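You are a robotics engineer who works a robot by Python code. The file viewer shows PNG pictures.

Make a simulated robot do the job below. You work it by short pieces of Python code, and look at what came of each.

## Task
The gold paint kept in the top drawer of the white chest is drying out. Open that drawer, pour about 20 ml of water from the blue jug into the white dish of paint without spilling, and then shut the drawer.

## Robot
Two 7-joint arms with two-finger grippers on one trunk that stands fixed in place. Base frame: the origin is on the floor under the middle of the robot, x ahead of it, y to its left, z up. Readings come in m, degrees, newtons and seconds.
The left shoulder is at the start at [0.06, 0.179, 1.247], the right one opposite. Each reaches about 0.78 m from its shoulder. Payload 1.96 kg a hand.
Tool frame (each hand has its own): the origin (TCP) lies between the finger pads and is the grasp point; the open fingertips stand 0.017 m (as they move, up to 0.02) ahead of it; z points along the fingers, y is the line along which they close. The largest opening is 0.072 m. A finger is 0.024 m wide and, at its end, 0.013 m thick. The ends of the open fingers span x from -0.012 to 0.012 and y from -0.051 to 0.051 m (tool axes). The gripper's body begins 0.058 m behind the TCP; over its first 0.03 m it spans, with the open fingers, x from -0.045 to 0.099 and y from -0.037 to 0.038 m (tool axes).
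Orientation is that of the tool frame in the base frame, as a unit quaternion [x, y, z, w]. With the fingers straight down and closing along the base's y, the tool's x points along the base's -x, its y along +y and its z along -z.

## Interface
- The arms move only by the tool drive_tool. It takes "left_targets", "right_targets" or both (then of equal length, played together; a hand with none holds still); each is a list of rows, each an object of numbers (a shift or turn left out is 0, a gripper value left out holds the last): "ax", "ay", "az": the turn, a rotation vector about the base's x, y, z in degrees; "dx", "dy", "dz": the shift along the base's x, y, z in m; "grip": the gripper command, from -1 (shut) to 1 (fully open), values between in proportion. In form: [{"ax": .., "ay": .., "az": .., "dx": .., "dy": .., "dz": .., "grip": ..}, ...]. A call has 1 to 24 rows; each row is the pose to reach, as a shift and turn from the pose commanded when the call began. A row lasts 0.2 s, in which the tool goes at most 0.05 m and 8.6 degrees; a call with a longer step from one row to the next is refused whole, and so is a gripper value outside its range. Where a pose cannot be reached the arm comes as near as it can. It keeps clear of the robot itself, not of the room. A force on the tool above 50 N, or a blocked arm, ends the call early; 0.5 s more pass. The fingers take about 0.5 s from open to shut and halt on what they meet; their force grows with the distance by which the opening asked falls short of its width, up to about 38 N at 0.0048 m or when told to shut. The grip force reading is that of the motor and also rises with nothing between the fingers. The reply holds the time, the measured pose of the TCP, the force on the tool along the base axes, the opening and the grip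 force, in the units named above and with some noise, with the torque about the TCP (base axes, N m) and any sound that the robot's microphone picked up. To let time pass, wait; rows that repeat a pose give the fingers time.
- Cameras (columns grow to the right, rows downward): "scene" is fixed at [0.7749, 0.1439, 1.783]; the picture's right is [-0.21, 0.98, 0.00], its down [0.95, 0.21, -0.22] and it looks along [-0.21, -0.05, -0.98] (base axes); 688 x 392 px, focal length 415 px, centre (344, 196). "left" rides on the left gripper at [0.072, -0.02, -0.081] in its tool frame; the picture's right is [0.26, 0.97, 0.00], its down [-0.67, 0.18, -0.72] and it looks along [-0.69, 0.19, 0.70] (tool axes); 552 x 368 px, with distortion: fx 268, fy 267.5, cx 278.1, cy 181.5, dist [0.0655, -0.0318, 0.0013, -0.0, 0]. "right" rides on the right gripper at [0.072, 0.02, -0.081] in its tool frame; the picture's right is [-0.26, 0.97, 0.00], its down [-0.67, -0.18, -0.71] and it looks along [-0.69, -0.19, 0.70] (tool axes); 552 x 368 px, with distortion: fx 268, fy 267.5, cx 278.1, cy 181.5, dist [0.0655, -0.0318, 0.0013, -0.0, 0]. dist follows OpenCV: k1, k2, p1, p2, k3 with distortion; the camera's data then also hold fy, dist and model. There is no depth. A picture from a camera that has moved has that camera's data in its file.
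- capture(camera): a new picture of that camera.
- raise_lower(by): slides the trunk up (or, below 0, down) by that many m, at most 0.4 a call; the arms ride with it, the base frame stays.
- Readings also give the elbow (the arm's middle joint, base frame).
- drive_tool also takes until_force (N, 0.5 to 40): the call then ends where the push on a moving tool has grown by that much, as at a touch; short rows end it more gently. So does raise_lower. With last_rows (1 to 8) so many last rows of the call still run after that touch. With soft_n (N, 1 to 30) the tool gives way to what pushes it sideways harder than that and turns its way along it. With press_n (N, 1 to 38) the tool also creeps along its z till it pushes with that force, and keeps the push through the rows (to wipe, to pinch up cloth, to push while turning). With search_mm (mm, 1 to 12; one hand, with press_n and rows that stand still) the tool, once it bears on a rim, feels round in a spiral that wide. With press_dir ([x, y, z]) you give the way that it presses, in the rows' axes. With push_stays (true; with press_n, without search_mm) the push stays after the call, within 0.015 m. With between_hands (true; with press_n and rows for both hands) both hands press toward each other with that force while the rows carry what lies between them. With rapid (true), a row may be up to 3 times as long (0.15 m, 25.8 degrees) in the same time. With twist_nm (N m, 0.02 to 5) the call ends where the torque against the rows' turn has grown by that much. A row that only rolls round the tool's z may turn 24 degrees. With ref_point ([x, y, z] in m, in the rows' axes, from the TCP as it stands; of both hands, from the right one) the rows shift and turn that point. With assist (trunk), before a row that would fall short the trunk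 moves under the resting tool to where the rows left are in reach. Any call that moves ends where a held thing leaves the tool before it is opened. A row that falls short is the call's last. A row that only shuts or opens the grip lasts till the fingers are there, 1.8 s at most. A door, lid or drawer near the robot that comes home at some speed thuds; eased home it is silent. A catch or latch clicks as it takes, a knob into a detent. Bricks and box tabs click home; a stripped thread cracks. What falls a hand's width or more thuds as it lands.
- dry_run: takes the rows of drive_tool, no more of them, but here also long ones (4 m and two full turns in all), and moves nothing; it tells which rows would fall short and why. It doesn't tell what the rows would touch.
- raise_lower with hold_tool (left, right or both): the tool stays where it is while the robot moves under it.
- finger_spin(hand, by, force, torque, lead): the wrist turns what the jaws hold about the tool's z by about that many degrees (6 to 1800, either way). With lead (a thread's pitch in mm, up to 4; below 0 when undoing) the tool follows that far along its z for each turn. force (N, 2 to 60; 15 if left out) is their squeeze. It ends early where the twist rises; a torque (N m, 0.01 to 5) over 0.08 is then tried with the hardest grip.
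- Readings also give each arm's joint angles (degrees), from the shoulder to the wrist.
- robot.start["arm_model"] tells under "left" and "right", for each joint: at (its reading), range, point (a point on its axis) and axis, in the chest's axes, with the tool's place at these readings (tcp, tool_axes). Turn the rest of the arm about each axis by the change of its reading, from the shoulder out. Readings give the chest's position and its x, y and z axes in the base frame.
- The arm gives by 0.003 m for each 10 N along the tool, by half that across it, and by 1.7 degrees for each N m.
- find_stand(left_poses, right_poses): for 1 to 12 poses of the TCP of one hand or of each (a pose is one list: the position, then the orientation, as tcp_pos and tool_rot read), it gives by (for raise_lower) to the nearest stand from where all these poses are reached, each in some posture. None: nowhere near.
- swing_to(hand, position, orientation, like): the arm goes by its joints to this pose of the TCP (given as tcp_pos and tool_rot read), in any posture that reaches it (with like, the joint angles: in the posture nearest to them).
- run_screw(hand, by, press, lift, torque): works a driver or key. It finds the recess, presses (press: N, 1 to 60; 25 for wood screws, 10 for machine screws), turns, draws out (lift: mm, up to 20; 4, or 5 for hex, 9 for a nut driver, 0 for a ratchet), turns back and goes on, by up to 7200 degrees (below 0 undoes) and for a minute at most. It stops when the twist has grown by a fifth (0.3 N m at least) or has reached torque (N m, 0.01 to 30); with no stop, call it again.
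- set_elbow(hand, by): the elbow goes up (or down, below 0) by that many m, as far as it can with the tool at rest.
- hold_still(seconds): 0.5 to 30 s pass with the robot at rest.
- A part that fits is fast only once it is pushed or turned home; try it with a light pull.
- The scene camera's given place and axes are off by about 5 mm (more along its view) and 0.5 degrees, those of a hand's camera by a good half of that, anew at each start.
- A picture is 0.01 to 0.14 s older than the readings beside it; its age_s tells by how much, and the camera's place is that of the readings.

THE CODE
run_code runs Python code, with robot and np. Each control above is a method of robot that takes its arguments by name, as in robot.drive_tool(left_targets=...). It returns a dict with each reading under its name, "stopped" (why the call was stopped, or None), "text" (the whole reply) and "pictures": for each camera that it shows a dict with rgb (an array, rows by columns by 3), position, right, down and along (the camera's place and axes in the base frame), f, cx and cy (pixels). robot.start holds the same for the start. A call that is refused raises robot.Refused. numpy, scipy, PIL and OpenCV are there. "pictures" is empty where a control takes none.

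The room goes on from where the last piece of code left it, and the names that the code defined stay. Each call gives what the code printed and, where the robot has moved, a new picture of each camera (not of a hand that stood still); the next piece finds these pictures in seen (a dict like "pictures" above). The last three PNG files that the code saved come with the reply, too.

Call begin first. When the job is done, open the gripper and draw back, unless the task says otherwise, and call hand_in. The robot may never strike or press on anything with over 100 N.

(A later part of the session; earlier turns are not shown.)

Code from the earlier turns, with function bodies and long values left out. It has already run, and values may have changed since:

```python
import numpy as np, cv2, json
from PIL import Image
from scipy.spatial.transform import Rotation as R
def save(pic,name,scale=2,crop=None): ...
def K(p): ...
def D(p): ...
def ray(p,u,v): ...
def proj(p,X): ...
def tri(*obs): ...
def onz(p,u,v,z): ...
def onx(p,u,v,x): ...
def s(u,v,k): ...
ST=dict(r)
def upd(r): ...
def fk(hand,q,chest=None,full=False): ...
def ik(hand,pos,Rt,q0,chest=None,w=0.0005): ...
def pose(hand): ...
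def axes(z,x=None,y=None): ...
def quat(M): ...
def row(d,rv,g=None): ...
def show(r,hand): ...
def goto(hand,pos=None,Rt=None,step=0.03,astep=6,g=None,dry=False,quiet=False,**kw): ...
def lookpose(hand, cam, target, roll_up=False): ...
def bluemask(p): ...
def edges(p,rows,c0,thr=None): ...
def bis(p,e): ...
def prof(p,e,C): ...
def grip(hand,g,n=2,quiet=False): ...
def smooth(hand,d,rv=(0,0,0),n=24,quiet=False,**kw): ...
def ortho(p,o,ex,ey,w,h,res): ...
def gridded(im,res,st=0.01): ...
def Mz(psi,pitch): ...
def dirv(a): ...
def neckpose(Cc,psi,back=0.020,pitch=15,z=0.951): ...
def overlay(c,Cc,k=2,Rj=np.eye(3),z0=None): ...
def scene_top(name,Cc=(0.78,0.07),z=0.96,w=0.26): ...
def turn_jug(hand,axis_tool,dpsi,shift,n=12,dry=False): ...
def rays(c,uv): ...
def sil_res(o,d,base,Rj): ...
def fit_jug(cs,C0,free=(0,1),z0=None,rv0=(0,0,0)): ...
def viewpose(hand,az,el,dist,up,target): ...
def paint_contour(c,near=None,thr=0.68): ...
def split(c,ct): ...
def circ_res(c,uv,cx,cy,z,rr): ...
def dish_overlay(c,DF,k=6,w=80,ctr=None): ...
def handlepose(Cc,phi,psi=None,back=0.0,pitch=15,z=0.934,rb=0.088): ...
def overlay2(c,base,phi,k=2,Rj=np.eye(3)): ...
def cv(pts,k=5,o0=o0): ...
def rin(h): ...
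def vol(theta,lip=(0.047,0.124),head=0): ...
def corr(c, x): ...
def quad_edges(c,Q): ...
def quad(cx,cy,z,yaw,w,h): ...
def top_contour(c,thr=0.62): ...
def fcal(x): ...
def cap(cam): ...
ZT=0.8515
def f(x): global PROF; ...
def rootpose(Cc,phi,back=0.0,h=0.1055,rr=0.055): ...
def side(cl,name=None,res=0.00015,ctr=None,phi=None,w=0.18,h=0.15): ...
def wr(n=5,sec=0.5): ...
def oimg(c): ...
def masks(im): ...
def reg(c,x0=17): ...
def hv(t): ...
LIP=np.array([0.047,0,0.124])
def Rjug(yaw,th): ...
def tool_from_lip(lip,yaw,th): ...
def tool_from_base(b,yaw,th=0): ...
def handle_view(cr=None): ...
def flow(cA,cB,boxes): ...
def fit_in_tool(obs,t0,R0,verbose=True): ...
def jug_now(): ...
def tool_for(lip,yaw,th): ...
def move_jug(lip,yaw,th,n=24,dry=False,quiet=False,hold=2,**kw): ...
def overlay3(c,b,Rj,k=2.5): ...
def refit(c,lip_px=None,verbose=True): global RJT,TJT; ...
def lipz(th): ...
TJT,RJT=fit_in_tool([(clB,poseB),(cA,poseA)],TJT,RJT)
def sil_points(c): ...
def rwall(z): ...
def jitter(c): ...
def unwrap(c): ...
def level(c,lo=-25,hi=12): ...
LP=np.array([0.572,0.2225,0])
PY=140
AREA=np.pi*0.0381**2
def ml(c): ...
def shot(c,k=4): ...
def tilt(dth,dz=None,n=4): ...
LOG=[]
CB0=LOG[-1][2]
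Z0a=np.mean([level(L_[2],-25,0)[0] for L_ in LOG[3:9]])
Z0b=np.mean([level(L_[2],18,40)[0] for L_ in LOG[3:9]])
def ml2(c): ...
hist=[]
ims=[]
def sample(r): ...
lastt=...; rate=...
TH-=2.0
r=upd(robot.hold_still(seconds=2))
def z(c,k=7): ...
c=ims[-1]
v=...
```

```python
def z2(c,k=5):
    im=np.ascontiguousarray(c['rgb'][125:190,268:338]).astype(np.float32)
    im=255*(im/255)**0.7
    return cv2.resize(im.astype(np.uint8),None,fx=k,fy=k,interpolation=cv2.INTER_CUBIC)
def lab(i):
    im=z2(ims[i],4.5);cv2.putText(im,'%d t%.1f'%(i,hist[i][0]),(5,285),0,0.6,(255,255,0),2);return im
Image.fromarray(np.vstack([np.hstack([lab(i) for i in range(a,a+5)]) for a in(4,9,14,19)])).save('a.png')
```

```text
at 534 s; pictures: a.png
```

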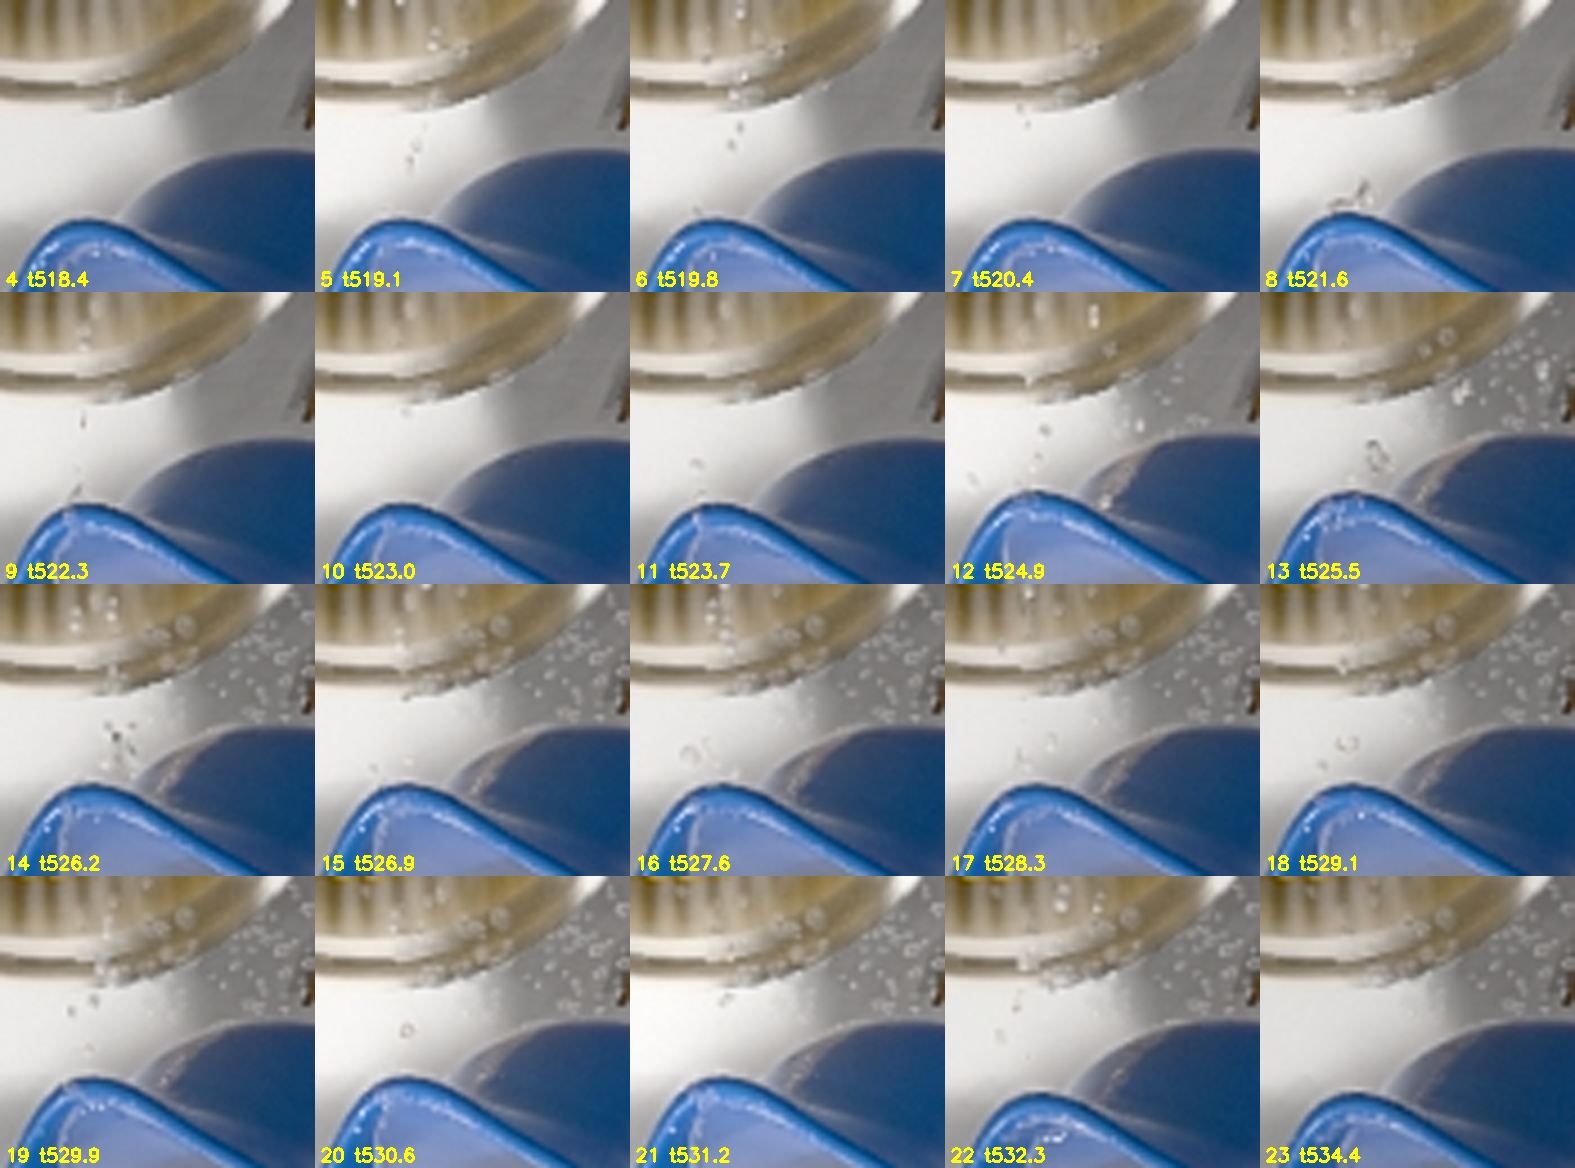

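```python
smooth('right',0.008*dirv(135)+[0,0,0.002],n=10,quiet=True)
r=upd(robot.hold_still(seconds=2));print(jug_now()[2:])
def roll(dth,n=4):
    p,M=pose('right');ax=-M[:,2]
    return upd(robot.drive_tool(right_targets=[row([0,0,0],ax*dth*(k/n)) for k in range(1,n+1)]))
print('axis check',-pose('right')[1][:,2]@dirv(PY+90))
ims_a,hist_a=ims,hist
hist=[];ims=[]
v,rate=sample(r);Vstart=v
r=roll(1.2,n=12);TH+=1.2;sample(r);lastt=r['time']
for k in range(24):
    n_=min(5,len(hist));tt,vv=np.array(hist[-n_:]).T;rate=np.polyfit(tt,vv,1)[0]
    if vv[-2:].mean()>17.5:break
    if rate<0.5 and r['time']-lastt>1.9 and TH<53.0+vv[-1]/11:
        r=roll(0.15,n=3);TH+=0.15;lastt=r['time']
    else: r=upd(robot.hold_still(seconds=0.5))
    sample(r)
print(jug_now()[2:])
r=roll(-1.5,n=4);TH-=1.5;sample(r)
r=upd(robot.hold_still(seconds=2.5));sample(r)
idx=np.linspace(0,len(ims)-1,12).astype(int)
Image.fromarray(np.vstack([np.hstack([z(ims[i],4) for i in idx[a:a+4]]) for a in(0,4,8)])).save('a.png')
```

```text
(array([0.5673, 0.2286, 0.7823]), array([139.93,  52.22,   0.02]))
axis check 0.9909690051996192
538.6 TH 52.0 ml [12.68 12.14] rate 0 w 0.0018
541.1 TH 53.2 ml [12.61 12.18] rate 0 w 0.0018
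541.8 TH 53.2 ml [12.42 12.04] rate -0.08 w 0.0018
542.3 TH 53.2 ml [12.37 11.99] rate -0.2 w 0.0018
542.8 TH 53.2 ml [12.39 12.04] rate -0.03 w 0.0018
543.3 TH 53.2 ml [12.38 12.05] rate 0.01 w 0.0018
544.0 TH 53.35 ml [12.44 12.43] rate 0.04 w 0.0018
544.7 TH 53.35 ml [12.44 12.31] rate 0.04 w 0.0018
545.2 TH 53.35 ml [12.59 12.44] rate 0.13 w 0.0018
545.7 TH 53.35 ml [12.41 12.33] rate -0.03 w 0.0018
546.2 TH 53.35 ml [12.48 12.38] rate -0.11 w 0.0018
547.1 TH 53.5 ml [12.54 12.2 ] rate 0.09 w 0.0018
547.8 TH 53.5 ml [12.45 12.42] rate -0.02 w 0.0018
548.3 TH 53.5 ml [12.53 12.18] rate -0.0 w 0.0018
548.8 TH 53.5 ml [12.46 12.41] rate 0.01 w 0.0018
549.3 TH 53.5 ml [12.4  12.19] rate -0.13 w 0.0018
550.0 TH 53.65 ml [12.54 11.95] rate 0.07 w 0.0018
550.7 TH 53.65 ml [14.97 17.2 ] rate 1.84 w 0.0018
551.4 TH 53.65 ml [15.54 16.84] rate 2.14 w 0.0018
552.1 TH 53.65 ml [15.97 18.28] rate 0.71 w 0.0018
552.7 TH 53.65 ml [16.04 18.33] rate 0.39 w 0.0018
553.4 TH 53.65 ml [16.83 18.74] rate 0.66 w 0.0018
554.1 TH 53.65 ml [17.01 19.24] rate 0.69 w 0.0018
554.8 TH 53.65 ml [17.65 19.98] rate 0.59 w 0.0018
555.5 TH 53.65 ml [17.82 20.11] rate 0.58 w 0.0018
(array([0.5682, 0.2261, 0.7789]), array([140.04,  53.57,   0.29]))
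556.3 TH 52.15 ml [18.01 20.44] rate 0.24 w 0.0018
559.0 TH 52.15 ml [16.62 16.07] rate -0.34 w 0.0018
at 559 s; pictures: scene, right, a.png
```

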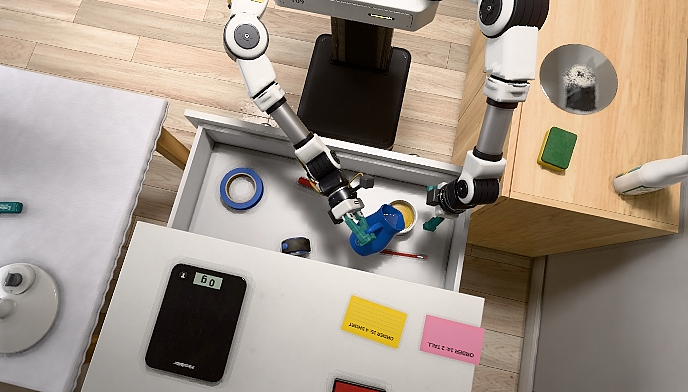

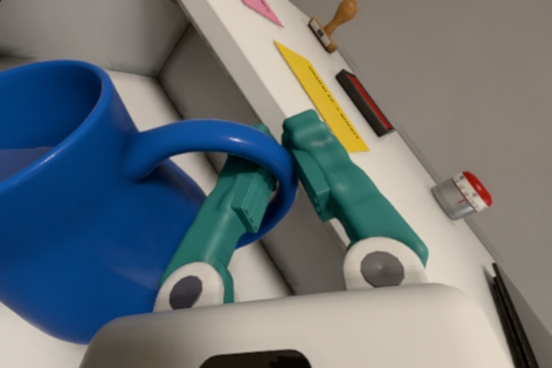

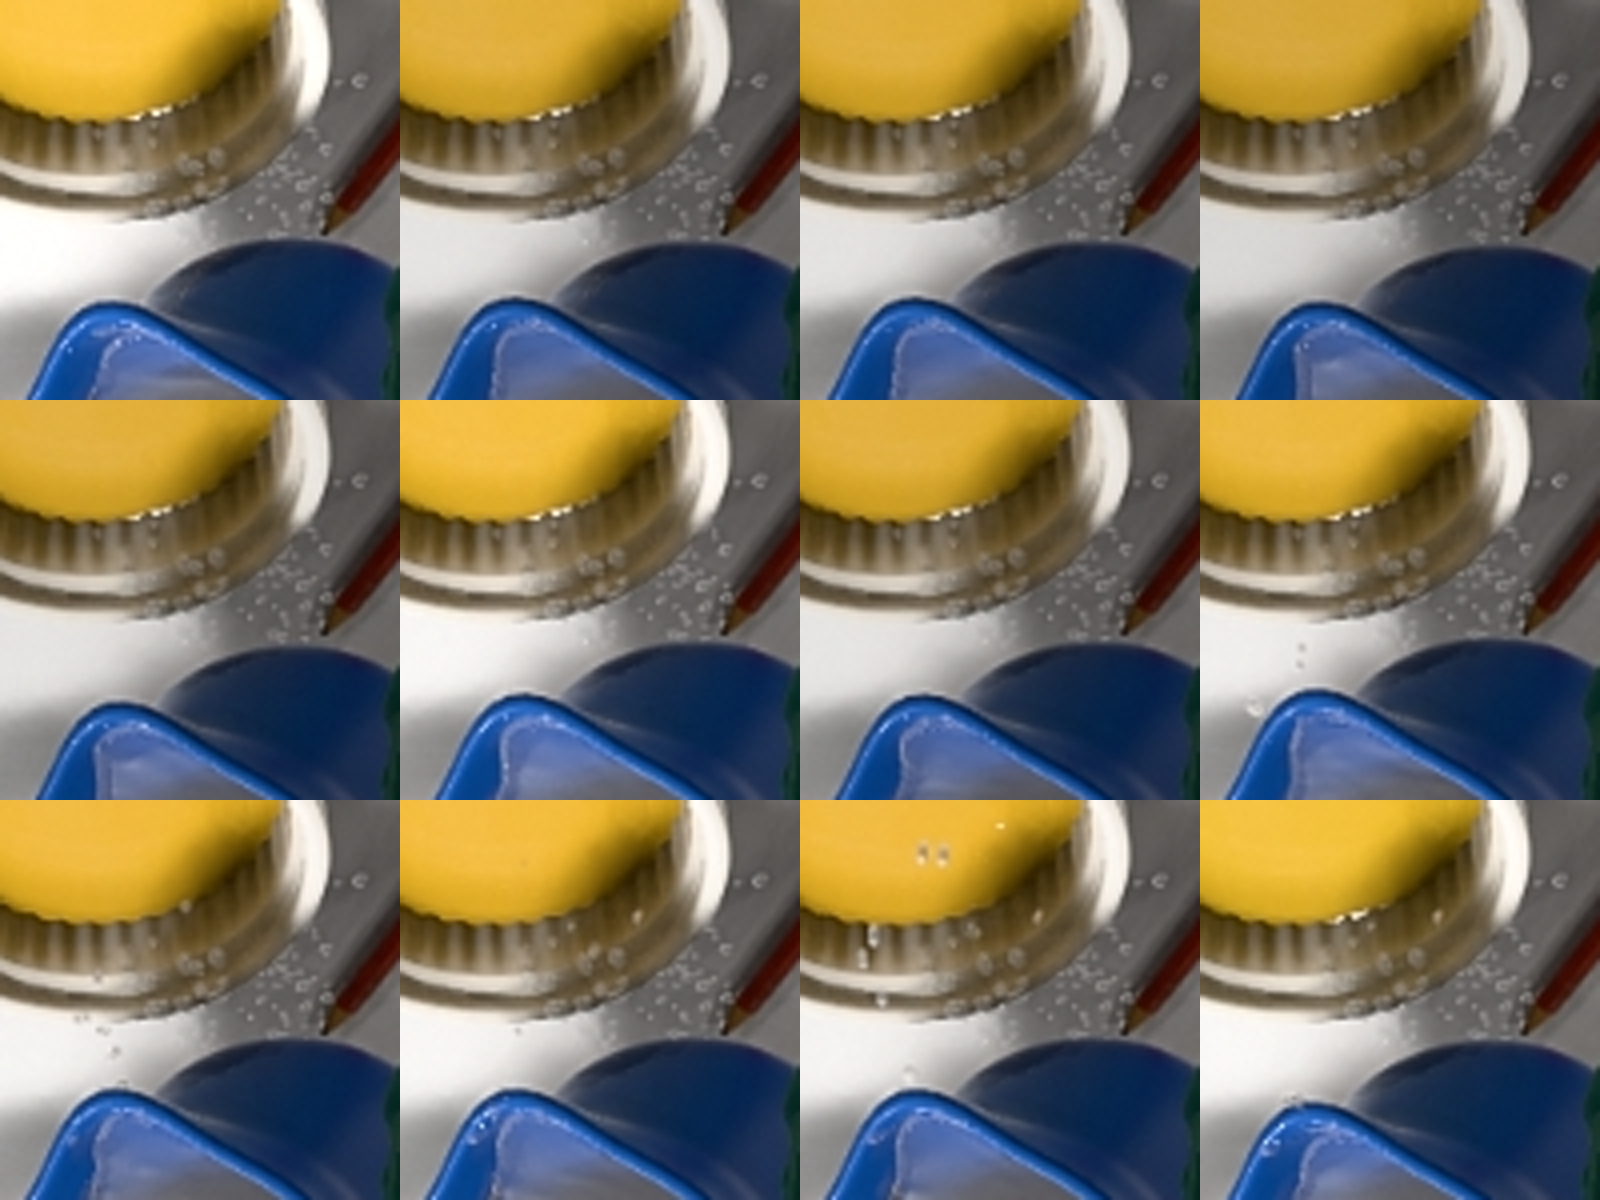

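```python
import inspect
c=cap('left');print(ml2(c))
from PIL import Image
Image.fromarray(c['rgb']).resize((1104,736),Image.LANCZOS).save('/tmp/l.png')
print(ST['right_width'],ST['right_joint angles'])
```

```text
(np.float64(16.397316929810568), np.float64(15.788473411032193))
0.0018 [6.9, 104.7, 67.2, 57.5, -67.7, -30.0, 101.3]
at 559 s; pictures: l.png
```

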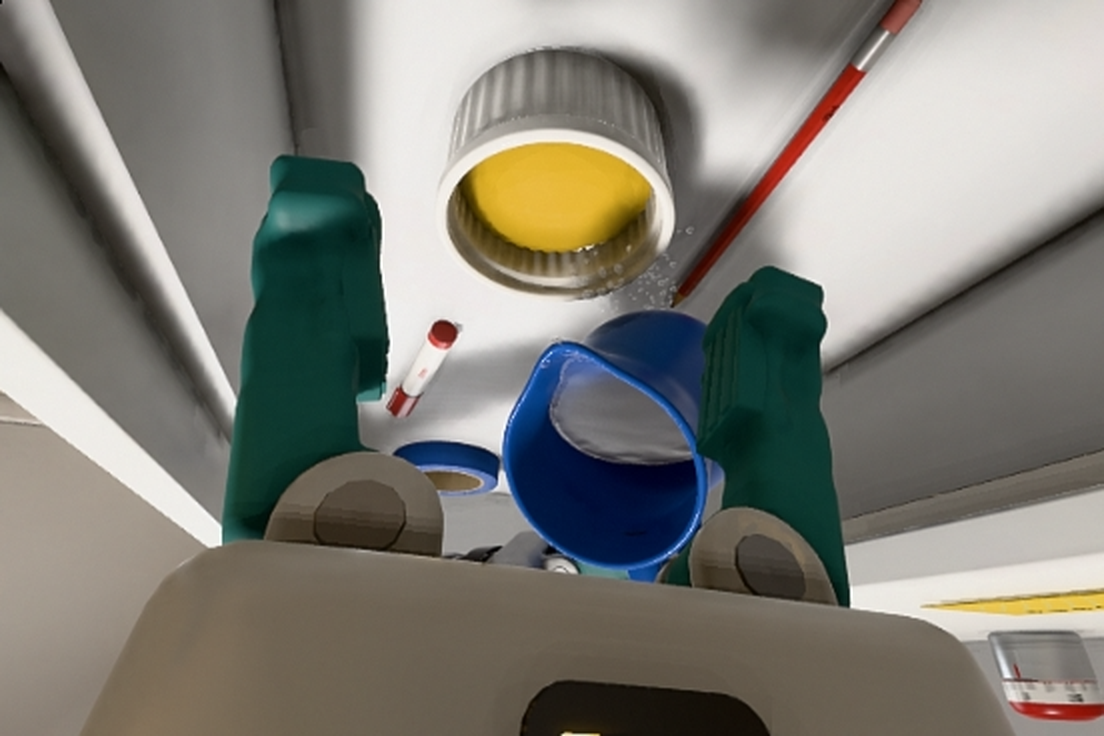

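```python
i0=len(ims)
r=roll(1.0,6);TH+=1.0;sample(r)
r=roll(0.45,6);TH+=0.45;v,rate=sample(r)
tlast=r['time'];vlast=v
for it in range(50):
    if v>=21.0: break
    if r['right_width']<0.0008: print('width low');break
    if r['time']-tlast>=2.3 and rate<0.2 and v-vlast<0.7:
        if TH>55.2: break
        r=roll(0.15,2);TH+=0.15;tlast=r['time'];vlast=v
    else:
        if r['time']-tlast>=2.3: tlast=r['time'];vlast=v
        r=upd(robot.hold_still(seconds=0.5))
    v,rate=sample(r)
r=roll(-1.5,3);TH-=1.5
r=upd(robot.hold_still(seconds=2));sample(r)
sel=ims[i0:];sel=sel[-12:]
tiles=[shot(c,2) for c in sel]
while len(tiles)%6: tiles.append(tiles[-1]*0)
Image.fromarray(np.vstack([np.hstack(tiles[i:i+6]) for i in range(0,len(tiles),6)])).save('/tmp/seq.png')
Image.fromarray(shot(ims[-1])).save('/tmp/l.png')
```

```text
560.5 TH 53.15 ml [16.22 16.04] rate -0.43 w 0.0016
562.4 TH 53.6 ml [16.33 16.05] rate -0.09 w 0.0016
563.0 TH 53.6 ml [16.45 16.12] rate 0.09 w 0.0016
563.5 TH 53.6 ml [16.41 15.86] rate 0.08 w 0.0016
564.1 TH 53.6 ml [16.38 16.02] rate -0.07 w 0.0016
564.6 TH 53.6 ml [16.43 16.02] rate 0.01 w 0.0016
565.1 TH 53.6 ml [16.59 16.09] rate 0.21 w 0.0016
565.6 TH 53.6 ml [16.48 16.08] rate 0.06 w 0.0016
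566.1 TH 53.6 ml [16.2  15.92] rate -0.39 w 0.0016
566.6 TH 53.6 ml [16.39 16.01] rate -0.1 w 0.0016
567.1 TH 53.6 ml [16.46 16.  ] rate 0.26 w 0.0016
567.6 TH 53.6 ml [16.51 16.07] rate 0.12 w 0.0016
568.3 TH 53.75 ml [16.61 16.38] rate 0.12 w 0.0016
569.0 TH 53.75 ml [16.54 16.01] rate 0.02 w 0.0016
569.5 TH 53.75 ml [16.47 16.13] rate -0.12 w 0.0016
570.0 TH 53.75 ml [16.33 15.85] rate -0.21 w 0.0016
570.5 TH 53.75 ml [16.63 16.26] rate 0.16 w 0.0016
571.0 TH 53.75 ml [16.48 16.17] rate 0.15 w 0.0016
571.7 TH 53.9 ml [16.28 15.9 ] rate -0.29 w 0.0016
572.4 TH 53.9 ml [16.4  15.95] rate -0.06 w 0.0016
572.9 TH 53.9 ml [16.65 16.09] rate 0.31 w 0.0016
573.4 TH 53.9 ml [16.6  16.17] rate 0.2 w 0.0016
573.9 TH 53.9 ml [16.43 16.04] rate -0.22 w 0.0016
574.4 TH 53.9 ml [16.43 15.95] rate -0.17 w 0.0016
574.9 TH 54.05 ml [16.46 16.  ] rate 0.02 w 0.0016
575.4 TH 54.05 ml [16.76 16.15] rate 0.33 w 0.0016
575.9 TH 54.05 ml [16.55 16.15] rate 0.09 w 0.0016
576.4 TH 54.05 ml [16.46 16.05] rate -0.3 w 0.0016
577.0 TH 54.05 ml [16.43 16.09] rate -0.11 w 0.0016
577.5 TH 54.05 ml [16.42 15.96] rate -0.04 w 0.0016
578.1 TH 54.2 ml [16.68 16.19] rate 0.23 w 0.0016
578.8 TH 54.2 ml [18.38 20.92] rate 1.51 w 0.0016
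579.5 TH 54.2 ml [18.47 21.62] rate 1.28 w 0.0016
580.2 TH 54.2 ml [19.23 21.82] rate 0.61 w 0.0016
580.8 TH 54.2 ml [19.9  22.34] rate 1.1 w 0.0016
581.5 TH 54.2 ml [20.06 22.44] rate 0.64 w 0.0016
582.2 TH 54.2 ml [20.6  23.56] rate 0.5 w 0.0016
582.7 TH 54.2 ml [20.8 23.5] rate 0.62 w 0.0016
583.2 TH 54.2 ml [18.79 18.57] rate -1.81 w 0.0016
584.2 TH 54.35 ml [18.95 18.65] rate -1.23 w 0.0016
584.8 TH 54.35 ml [21.36 23.94] rate 1.6 w 0.0016
588.1 TH 52.85 ml [20.38 19.12] rate 0.37 w 0.0016
at 588 s; pictures: scene, seq.png, l.png
```

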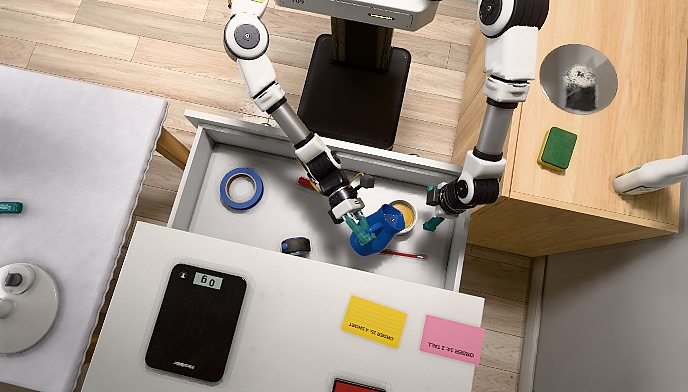

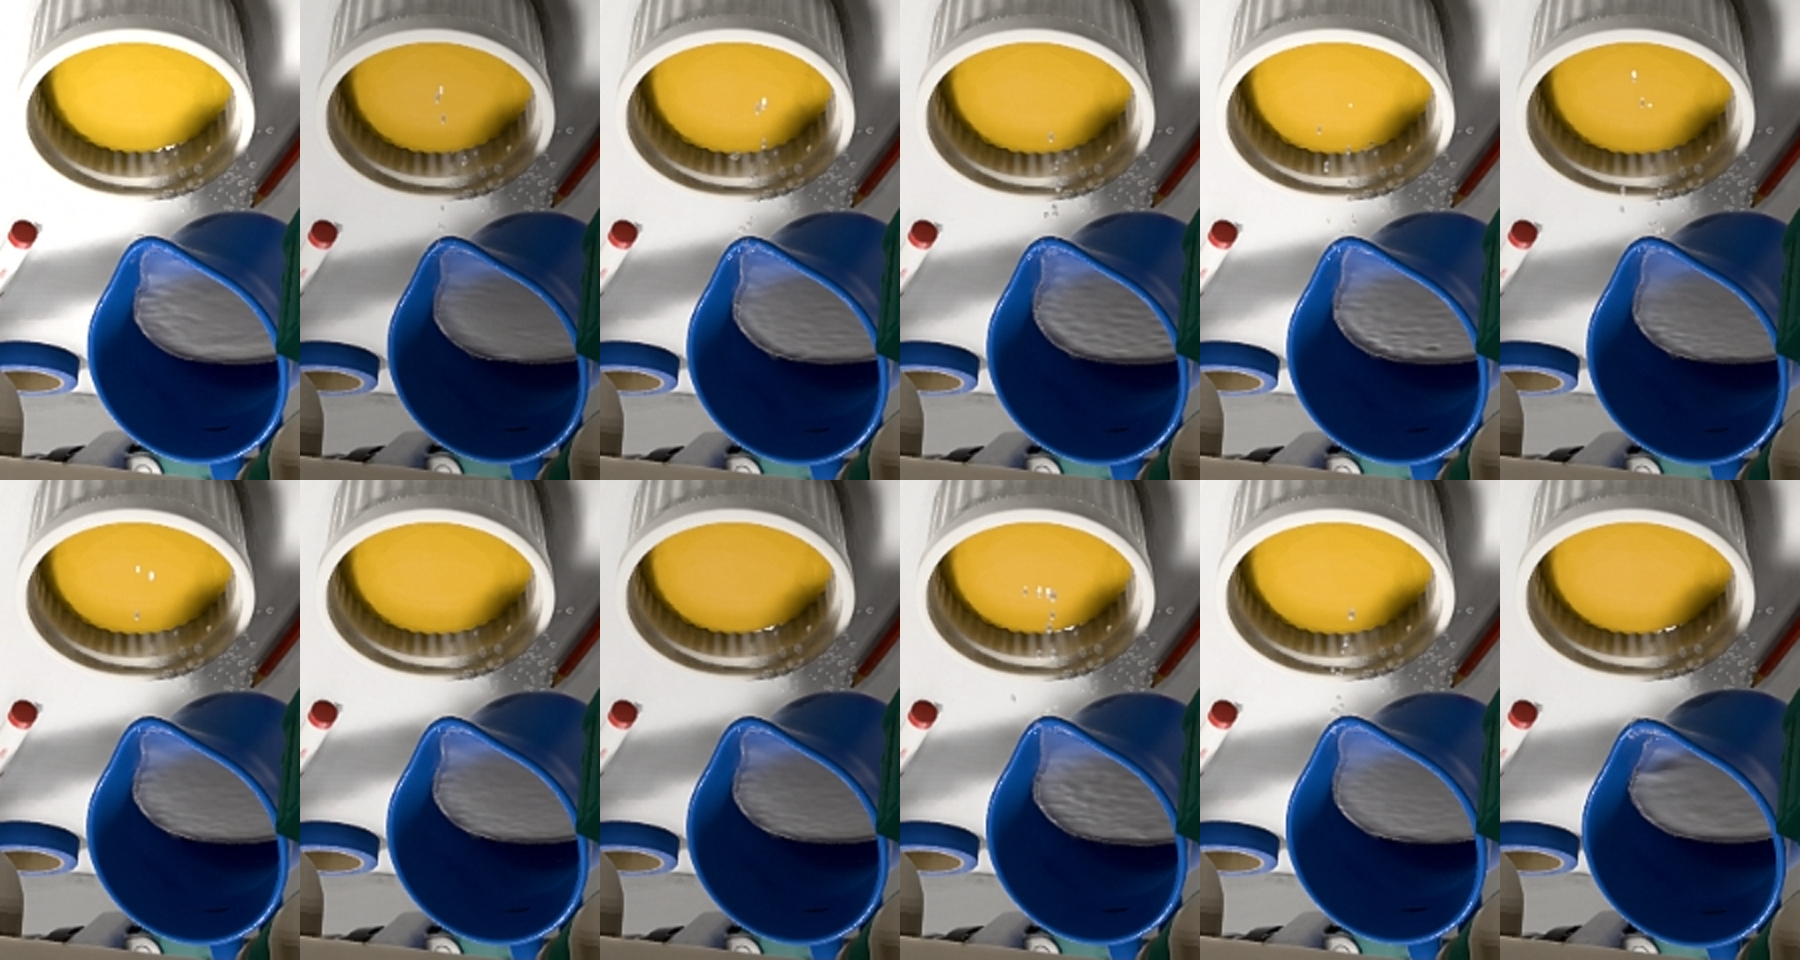

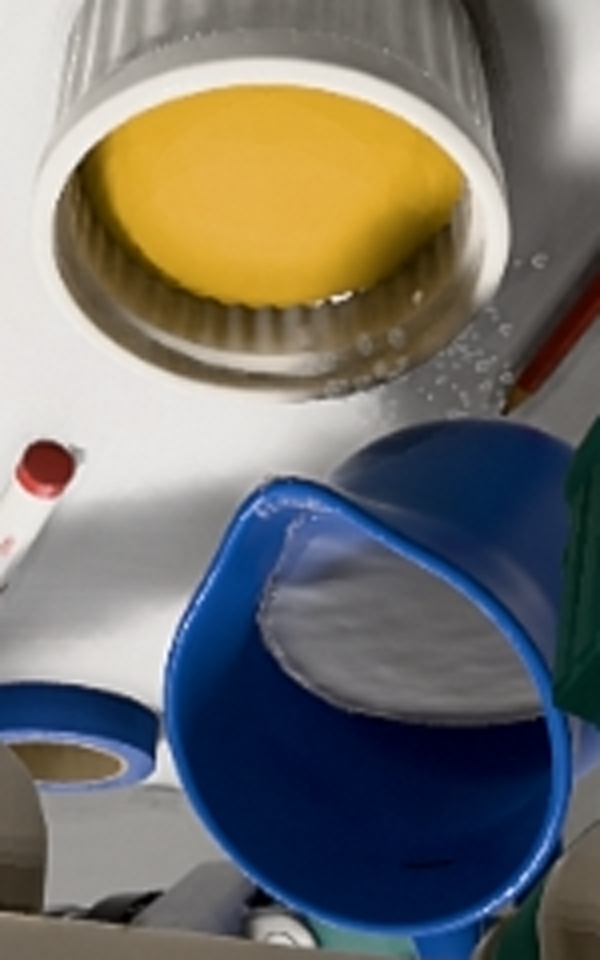

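```python
vs=[ml2(cap('left')) for _ in range(6)]
print(np.round(vs,2),np.mean(vs,0))
print(jug_now(), pose('right')[0], ST['chest position'], ST['right_joint angles'])
```

```text
[[20.48 19.2 ]
 [20.34 19.08]
 [20.44 19.31]
 [20.45 19.21]
 [20.32 19.08]
 [20.35 19.14]] [20.3966 19.1683]
(array([0.6649, 0.1459, 0.7431]), array([[-0.4638, -0.6432, -0.6093],
       [ 0.3852, -0.7657,  0.5151],
       [-0.7978,  0.0042,  0.6029]]), array([0.5676, 0.2279, 0.7804]), array([140.28,  52.92,   0.39])) [0.6537 0.1555 0.8632] [0.0022, 0.0012, 1.0868] [6.8, 104.5, 67.0, 57.6, -67.4, -30.1, 100.9]
at 588 s; pictures: none, as the robot has not moved
```

```python
print(LP, lipz(38))
cfinal=cap('left')
r=move_jug([0.568,0.226,lipz(44)+0.003],140,44,n=12)
r=move_jug([0.568,0.226,0.812],140,38,n=10)
r=move_jug([0.568,0.226,0.842],140,32,n=10)
c=cap('left');print(ml2(c))
Image.fromarray(c['rgb']).resize((1104,736),Image.LANCZOS).save('/tmp/l.png')
```

```text
[0.572  0.2225 0.    ] 0.805709734268
right t 590.6 stop None pos [0.6637, 0.1457, 0.8649] rot [0.492, 0.509, 0.705, 0.045] F [0.9, 0.3, -5.8] None T [-0.16, -0.17, 0.02] w 0.0016 34.1 q [7.5, 104.4, 67.8, 56.1, -69.9, -27.8, 112.2] el [0.3194, -0.1824, 1.008] chest 1.0868
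  >> ["right joints allow a turn about the tool's z of: [60.0, -360.0]"]
   jug: lip [0.569  0.2259 0.8006] yaw,tilt,roll [139.88  43.95  -0.09]
right t 592.8 stop None pos [0.6666, 0.142, 0.8624] rot [0.519, 0.489, 0.701, 0.009] F [0.4, -0.8, -5.0] None T [-0.17, -0.14, 0.03] w 0.0016 34.5 q [7.4, 104.6, 68.0, 54.9, -72.0, -26.5, 119.9] el [0.3218, -0.1795, 1.0081] chest 1.0868
  >> ["right joints allow a turn about the tool's z of: [50.0, -360.0]"]
   jug: lip [0.5672 0.2255 0.8107] yaw,tilt,roll [140.16  38.29   0.06]
right t 595.2 stop None pos [0.671, 0.1404, 0.8802] rot [0.55, 0.461, 0.696, -0.027] F [-0.1, 0.9, -5.9] None T [-0.16, -0.21, 0.03] w 0.0016 34.0 q [9.4, 103.0, 69.8, 58.0, -68.3, -24.0, 121.7] el [0.3215, -0.1901, 1.0157] chest 1.0868
  >> ["right joints allow a turn about the tool's z of: [50.0, -360.0]"]
   jug: lip [0.5687 0.228  0.8431] yaw,tilt,roll [139.58  31.97  -0.05]
(np.float64(20.43208798761053), np.float64(20.72328745649677))
at 595 s; pictures: scene, right, l.png
```

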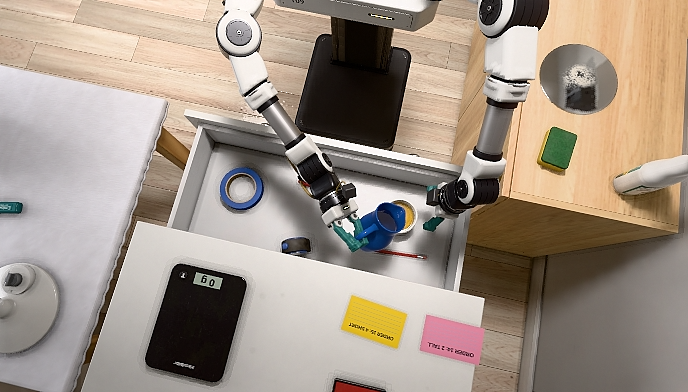

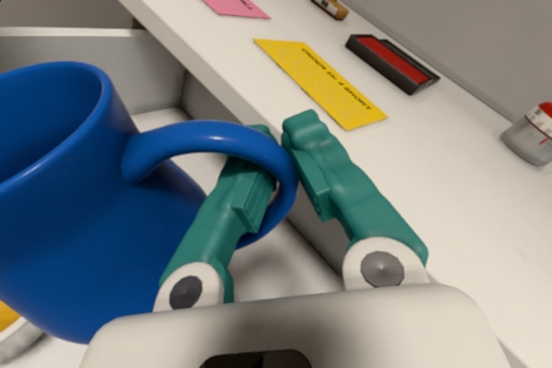

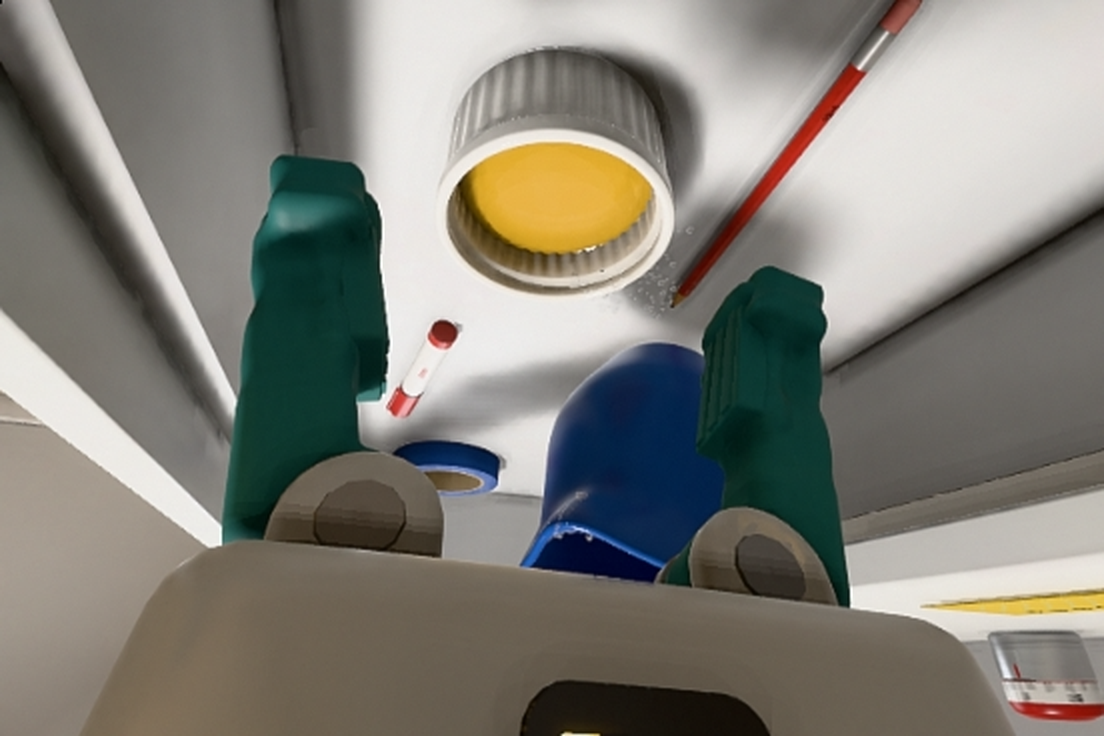

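```python
r=move_jug([0.595,0.20,0.93],136,28,n=14)
vs=[ml2(cap('left')) for _ in range(4)];print(np.round(vs,2))
r=move_jug([0.655,0.15,1.01],112,15,n=16)
c=cap('left');print(ml2(c))
Image.fromarray(c['rgb']).resize((1104,736),Image.LANCZOS).save('/tmp/l.png')
print(robot.dry_run(right_targets=[row([0,0,0],[0,0,0])])['text'])
move_jug([0.73,0.10,1.045],85,5,n=16,dry=True)
```

```text
right t 598.5 stop None pos [0.6957, 0.1033, 0.9571] rot [0.581, 0.425, 0.694, -0.031] F [0.6, 0.2, -5.3] None T [-0.22, -0.22, 0.01] w 0.0016 35.0 q [16.3, 93.2, 71.7, 66.7, -49.7, -19.7, 112.4] el [0.3241, -0.2229, 1.0616] chest 1.0869
  >> ["right joints allow a turn about the tool's z of: [160.0, -360.0]"]
   jug: lip [0.5974 0.1988 0.9298] yaw,tilt,roll [135.89  27.84  -0.28]
[[20.52 20.97]
 [20.42 20.79]
 [20.54 20.68]
 [20.42 20.75]]
right t 602.1 stop None pos [0.7038, 0.0189, 1.006] rot [0.695, 0.231, 0.68, 0.031] F [-0.8, 0.4, -5.7] None T [-0.38, -0.1, 0.0] w 0.0014 33.9 q [21.9, 77.8, 65.2, 81.6, -3.9, -40.9, 98.6] el [0.3144, -0.2481, 1.1317] chest 1.0869
  >> ["right joints allow a turn about the tool's z of: [120.0, -360.0]"]
   jug: lip [0.651  0.1482 1.0097] yaw,tilt,roll [112.47  15.06   0.37]
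(np.float64(21.207925833876125), np.float64(21.47493990664501))
every row is in reach
every row is in reach
at 602 s; pictures: scene, right, l.png
```

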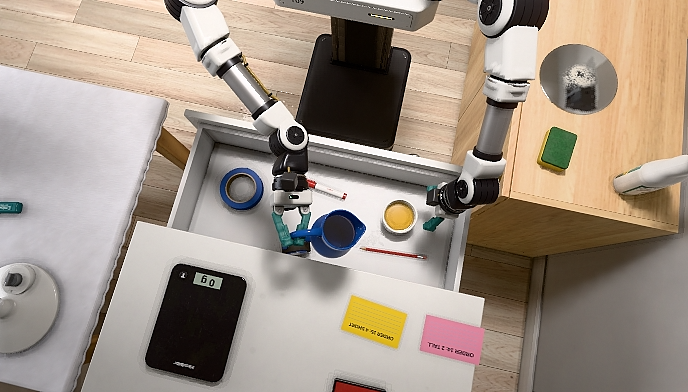

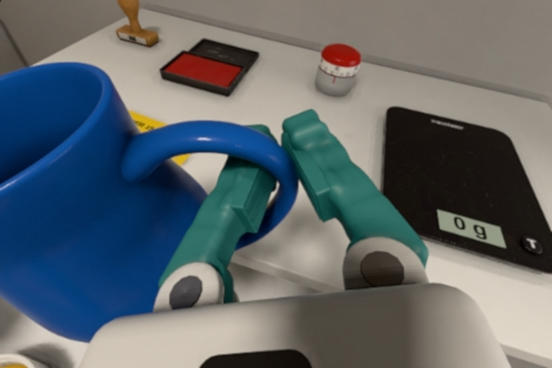

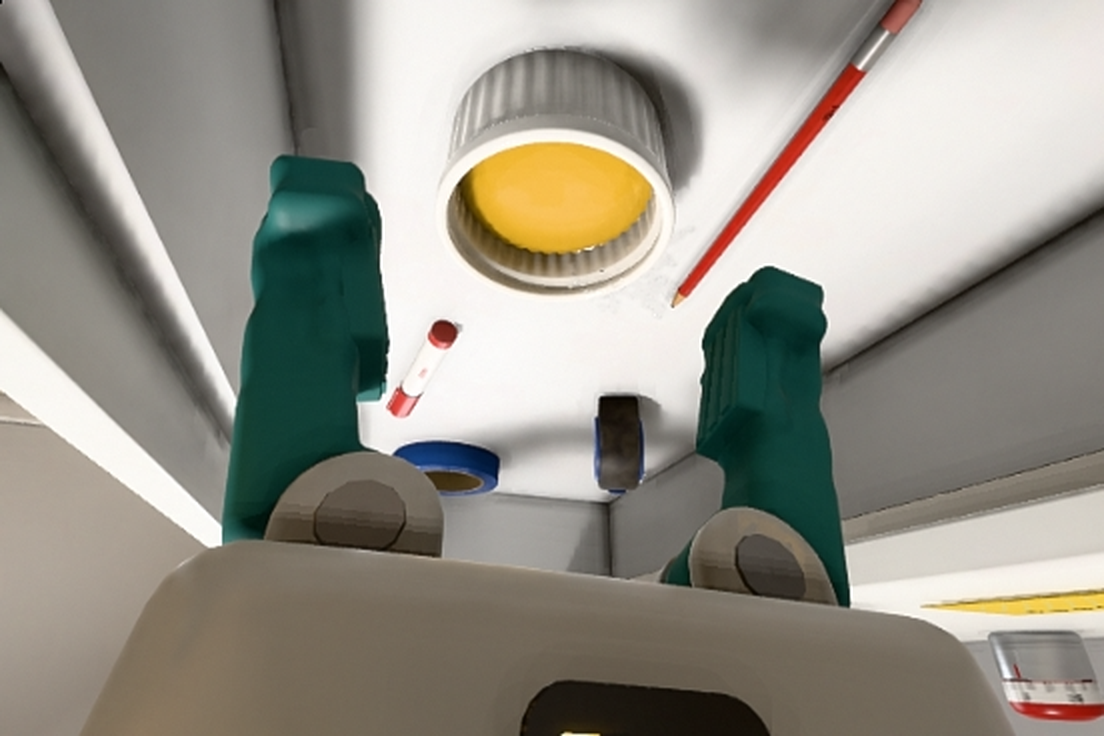

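```python
def toolpose_for(base,yaw):
    Rk=R.from_euler('z',yaw,degrees=True).as_matrix();M=Rk@RJT.T
    return np.array(base)-M@TJT,M
print(LIP,TJT,R.from_matrix(RJT).as_euler('ZYX',degrees=True))
for C in [(0.796,0.0915),(0.785,0.085),(0.78,0.07),(0.775,0.045)]:
    for yaw in [70,85,100,115]:
        p,M=toolpose_for([C[0],C[1],ZT],yaw)
        t=goto('right',p,M,dry=True)
        fs=robot.find_stand(right_poses=[list(p)+list(R.from_matrix(M).as_quat())])['text']
        print(C,yaw,p.round(3),'|',t[:230].replace('\n',' '),'|',fs[:100])
```

```text
[0.047 0.    0.124] [-0.0751 -0.0948  0.0002] [-84.5809   5.3524 -95.4354]
(0.796, 0.0915) 70 [0.766 0.01  0.936] | right hand would fall short: row 7, 8 (row 7: the arm is stretched; short by 0.005 m and 2.0 degrees; no clear posture reaches the last pose from here; with assist the robot looks for a place from which the rows are in reach) | by: None
(0.796, 0.0915) 85 [0.788 0.005 0.936] | right hand would fall short: row 6 (row 6: the arm is stretched; short by 0.013 m and 4.0 degrees; the last pose is in reach with the trunk moved by -0.1 m; with assist the robot looks for a place from which the rows are in reach) | by: None
(0.796, 0.0915) 100 [0.811 0.006 0.936] | right hand would fall short: row 5 (row 5: the arm is stretched; short by 0.018 m and 2.0 degrees; no clear posture reaches the last pose from here; with assist the robot looks for a place from which the rows are in reach) | by: None
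(0.796, 0.0915) 115 [0.832 0.013 0.936] | right hand would fall short: row 4, 5 (row 4: the arm is stretched; short by 0.01 m and 1.0 degrees; no clear posture reaches the last pose from here; with assist the robot looks for a place from which the rows are in reach) | by: None
(0.785, 0.085) 70 [0.755 0.003 0.936] | right hand would fall short: row 8 (row 8: the arm is stretched; short by 0.009 m and 5.0 degrees; the last pose is in reach with the trunk moved by -0.1 m; with assist the robot looks for a place from which the rows are in reach) | by: None
(0.785, 0.085) 85 [ 0.777 -0.002  0.936] | every row is in reach | by: None
(0.785, 0.085) 100 [ 0.8   -0.001  0.936] | right hand would fall short: row 5 (row 5: the arm is stretched; short by 0.005 m and 1.0 degrees; the last pose is in reach with the trunk moved by -0.05 m; with assist the robot looks for a place from which the rows are in reach | by: None
(0.785, 0.085) 115 [0.821 0.006 0.936] | right hand would fall short: row 5 (row 5: the arm is stretched; short by 0.027 m and 3.0 degrees; no clear posture reaches the last pose from here; with assist the robot looks for a place from which the rows are in reach) | by: None
(0.78, 0.07) 70 [ 0.75  -0.012  0.936] | every row is in reach | by: None
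(0.78, 0.07) 85 [ 0.772 -0.017  0.936] | every row is in reach | by: None
(0.78, 0.07) 100 [ 0.795 -0.016  0.936] | every row is in reach | by: None
(0.78, 0.07) 115 [ 0.816 -0.009  0.936] | right hand would fall short: row 5 (row 5: the arm is stretched; short by 0.023 m and 3.0 degrees; no clear posture reaches the last pose from here; with assist the robot looks for a place from which the rows are in reach) | by: None
(0.775, 0.045) 70 [ 0.745 -0.037  0.936] | every row is in reach | by: None
(0.775, 0.045) 85 [ 0.767 -0.042  0.936] | every row is in reach | by: -0.1
(0.775, 0.045) 100 [ 0.79  -0.041  0.936] | every row is in reach | by: -0.1
(0.775, 0.045) 115 [ 0.811 -0.034  0.936] | right hand would fall short: row 5 (row 5: the arm is stretched; short by 0.015 m and 2.0 degrees; the last pose is in reach with the trunk moved by -0.05 m; with assist the robot looks for a place from which the rows are in reach | by: None
at 602 s; pictures: scene
```

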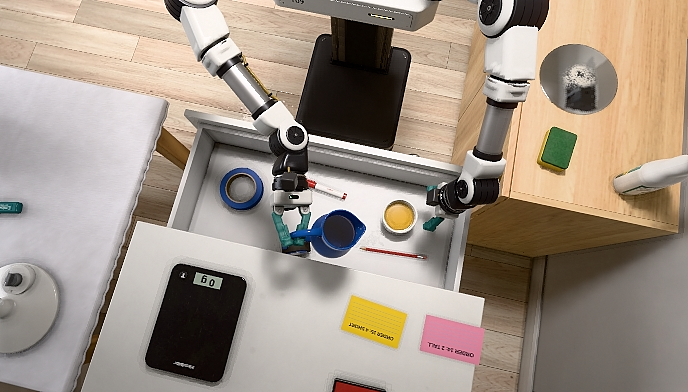

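```python
print(goto('left',[0.57,0.29,0.96],Mz(-50,55),dry=True))
r=goto('left',[0.57,0.29,0.96],Mz(-50,55),step=0.035,astep=7)
print(goto('left',[0.57,0.29,1.05],Mz(-42,48),dry=True))
r=goto('left',[0.57,0.29,1.05],Mz(-42,48),step=0.035,astep=7)
print(ST['right_width'])
```

```text
every row is in reach
left t 603.7 stop None pos [0.5673, 0.2896, 0.957] rot [0.401, 0.865, -0.126, 0.273] F [0.7, -1.1, 0.1] None T [0.01, -0.03, 0.01] w 0.0717 0.0 q [45.9, 44.6, 31.2, 85.6, 17.3, 44.9, -85.6] el [0.2182, 0.3161, 1.2574] chest 1.0869
  >> ["left joints allow a turn about the tool's z of: [120.0, -270.0]"]
every row is in reach
left t 604.7 stop None pos [0.5699, 0.2893, 1.0506] rot [0.336, 0.872, -0.127, 0.333] F [0.0, -0.1, -0.1] None T [0.03, -0.05, 0.0] w 0.0717 0.1 q [51.4, 33.9, 35.9, 87.8, 25.2, 47.5, -80.5] el [0.185, 0.3044, 1.2953] chest 1.0869
  >> ["left joints allow a turn about the tool's z of: [130.0, -260.0]"]
0.0014
at 605 s; pictures: scene, left
```

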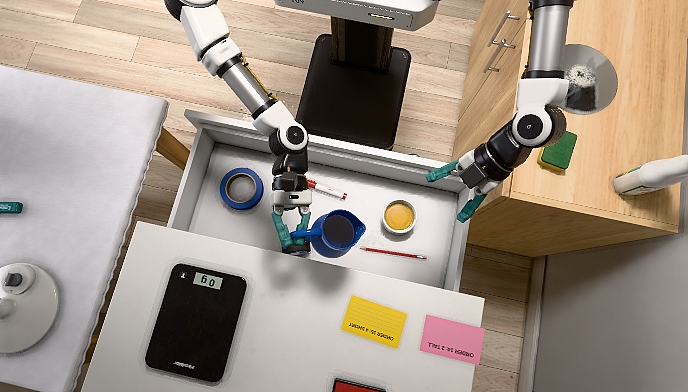

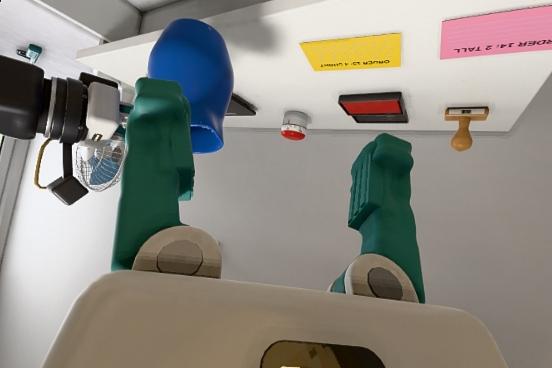

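```python
r=upd(robot.raise_lower(by=-0.055,hold_tool='right'));show(r,'right')
CS=np.array([0.779,0.055]);YS=97
lipS=lambda zb: np.array([CS[0],CS[1],zb])+R.from_euler('z',YS,degrees=True).as_matrix()@LIP
r=move_jug(lipS(ZT+0.035),YS,0,n=16)
print(jug_now())
r=goto('left',[0.57,0.27,1.0],Mz(-50,52),step=0.03,astep=6)
c=cap('left')
Image.fromarray(c['rgb'][::-1,::-1]).resize((1104,736),Image.LANCZOS).save('/tmp/l.png')
```

```text
right t 606.2 stop None pos [0.7041, 0.0201, 1.0064] rot [0.694, 0.232, 0.681, 0.031] F [0.2, -0.2, -4.9] None T [-0.31, -0.1, 0.0] w 0.0014 33.9 q [22.8, 70.3, 66.8, 83.0, 5.1, -38.5, 95.1] el [0.3111, -0.2504, 1.114] chest 1.0332
right t 609.9 stop None pos [0.7897, -0.0315, 0.9695] rot [0.738, 0.047, 0.673, 0.026] F [-0.4, -0.8, -4.9] None T [-0.42, -0.04, 0.02] w 0.0009 33.9 q [9.6, 84.0, 67.2, 49.1, 10.6, -35.0, 99.0] el [0.3325, -0.1913, 1.0481] chest 1.0332
  >> ["right joints allow a turn about the tool's z of: [130.0, -360.0]"]
   jug: lip [0.7742 0.1015 1.0095] yaw,tilt,roll [96.8  -0.06 -0.07]
(array([0.7799, 0.055 , 0.8854]), array([[-0.1184, -0.993 , -0.0011],
       [ 0.993 , -0.1184, -0.0013],
       [ 0.0011, -0.0012,  1.    ]]), array([0.7742, 0.1015, 1.0095]), array([96.8 , -0.06, -0.07]))
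left t 610.7 stop None pos [0.5724, 0.27, 1.0004] rot [0.402, 0.855, -0.139, 0.297] F [0.1, -0.6, -0.6] None T [-0.02, 0.0, 0.0] w 0.0717 0.1 q [46.6, 35.1, 34.3, 83.0, 20.8, 54.3, -80.6] el [0.1961, 0.2946, 1.2379] chest 1.0333
  >> ["left joints allow a turn about the tool's z of: [120.0, -250.0]"]
at 611 s; pictures: scene, right, left, l.png
```

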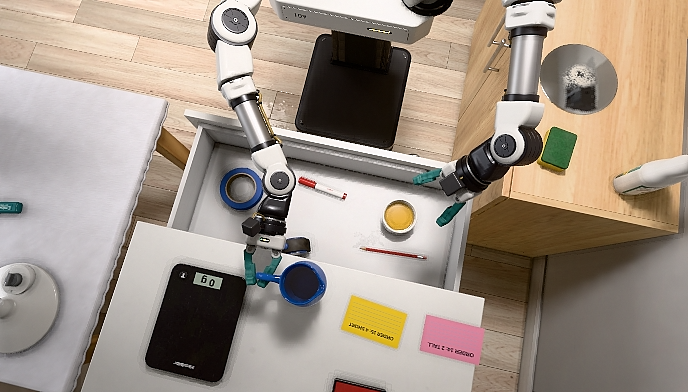

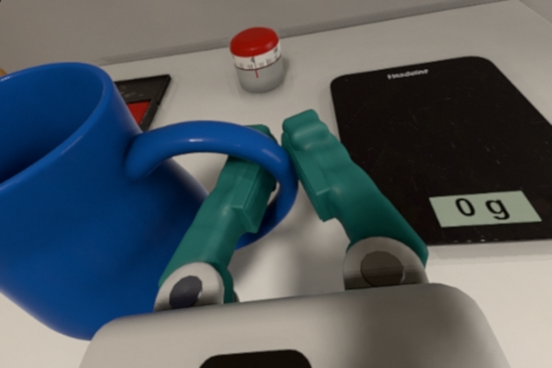

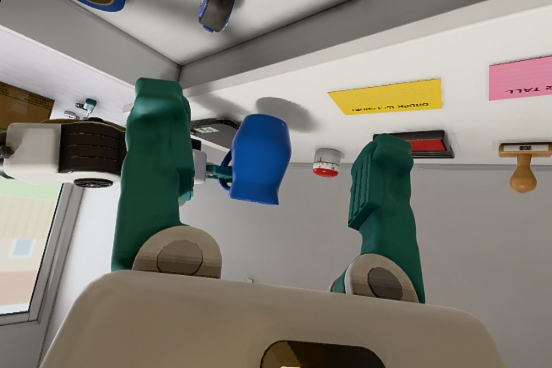

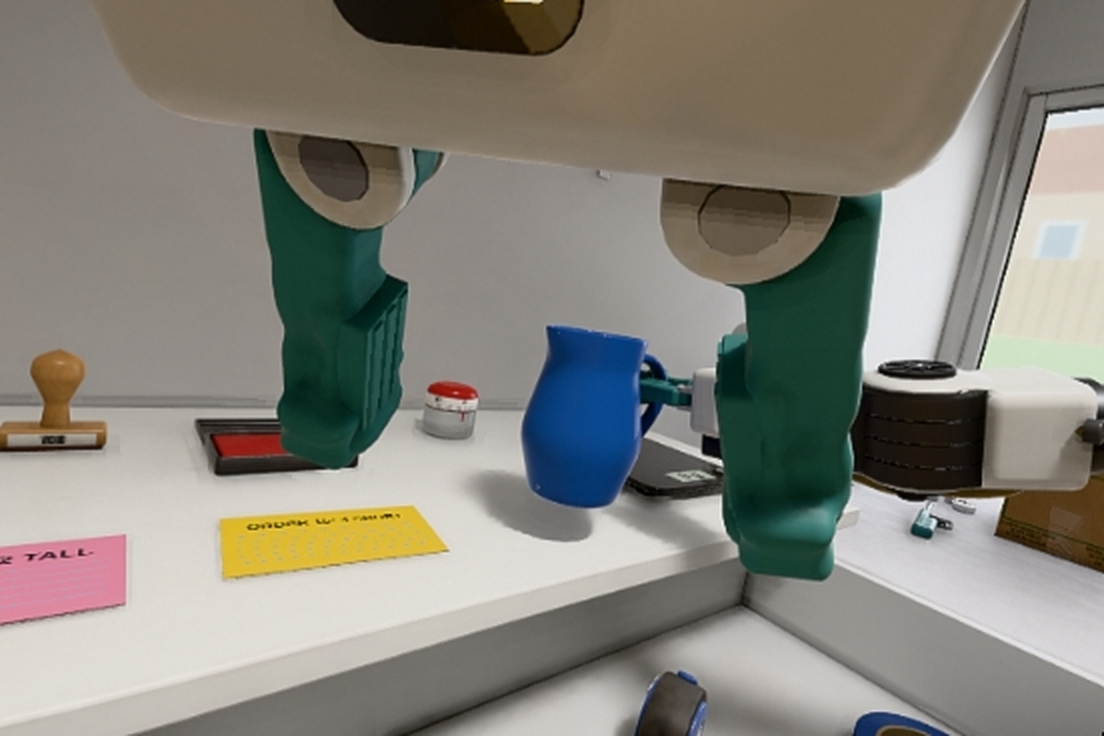

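```python
b,Rj,l,e=jug_now()
im=overlay3(c,b,Rj,4)
Image.fromarray(im[300:900,750:1350][::-1,::-1]).save('/tmp/o.png')
cr=cap('right')
Image.fromarray(overlay3(cr,b,Rj,2)).save('/tmp/o2.png')
bb,RR=fit_jug([c,cr],b,free=(0,1,2,3,4),z0=b[2])
```

```text
fit [0.7819 0.0554 0.8863] rv [0.5954 1.0221 0.    ] n 297 med 0.47304470876540633
at 611 s; pictures: o.png, o2.png
```

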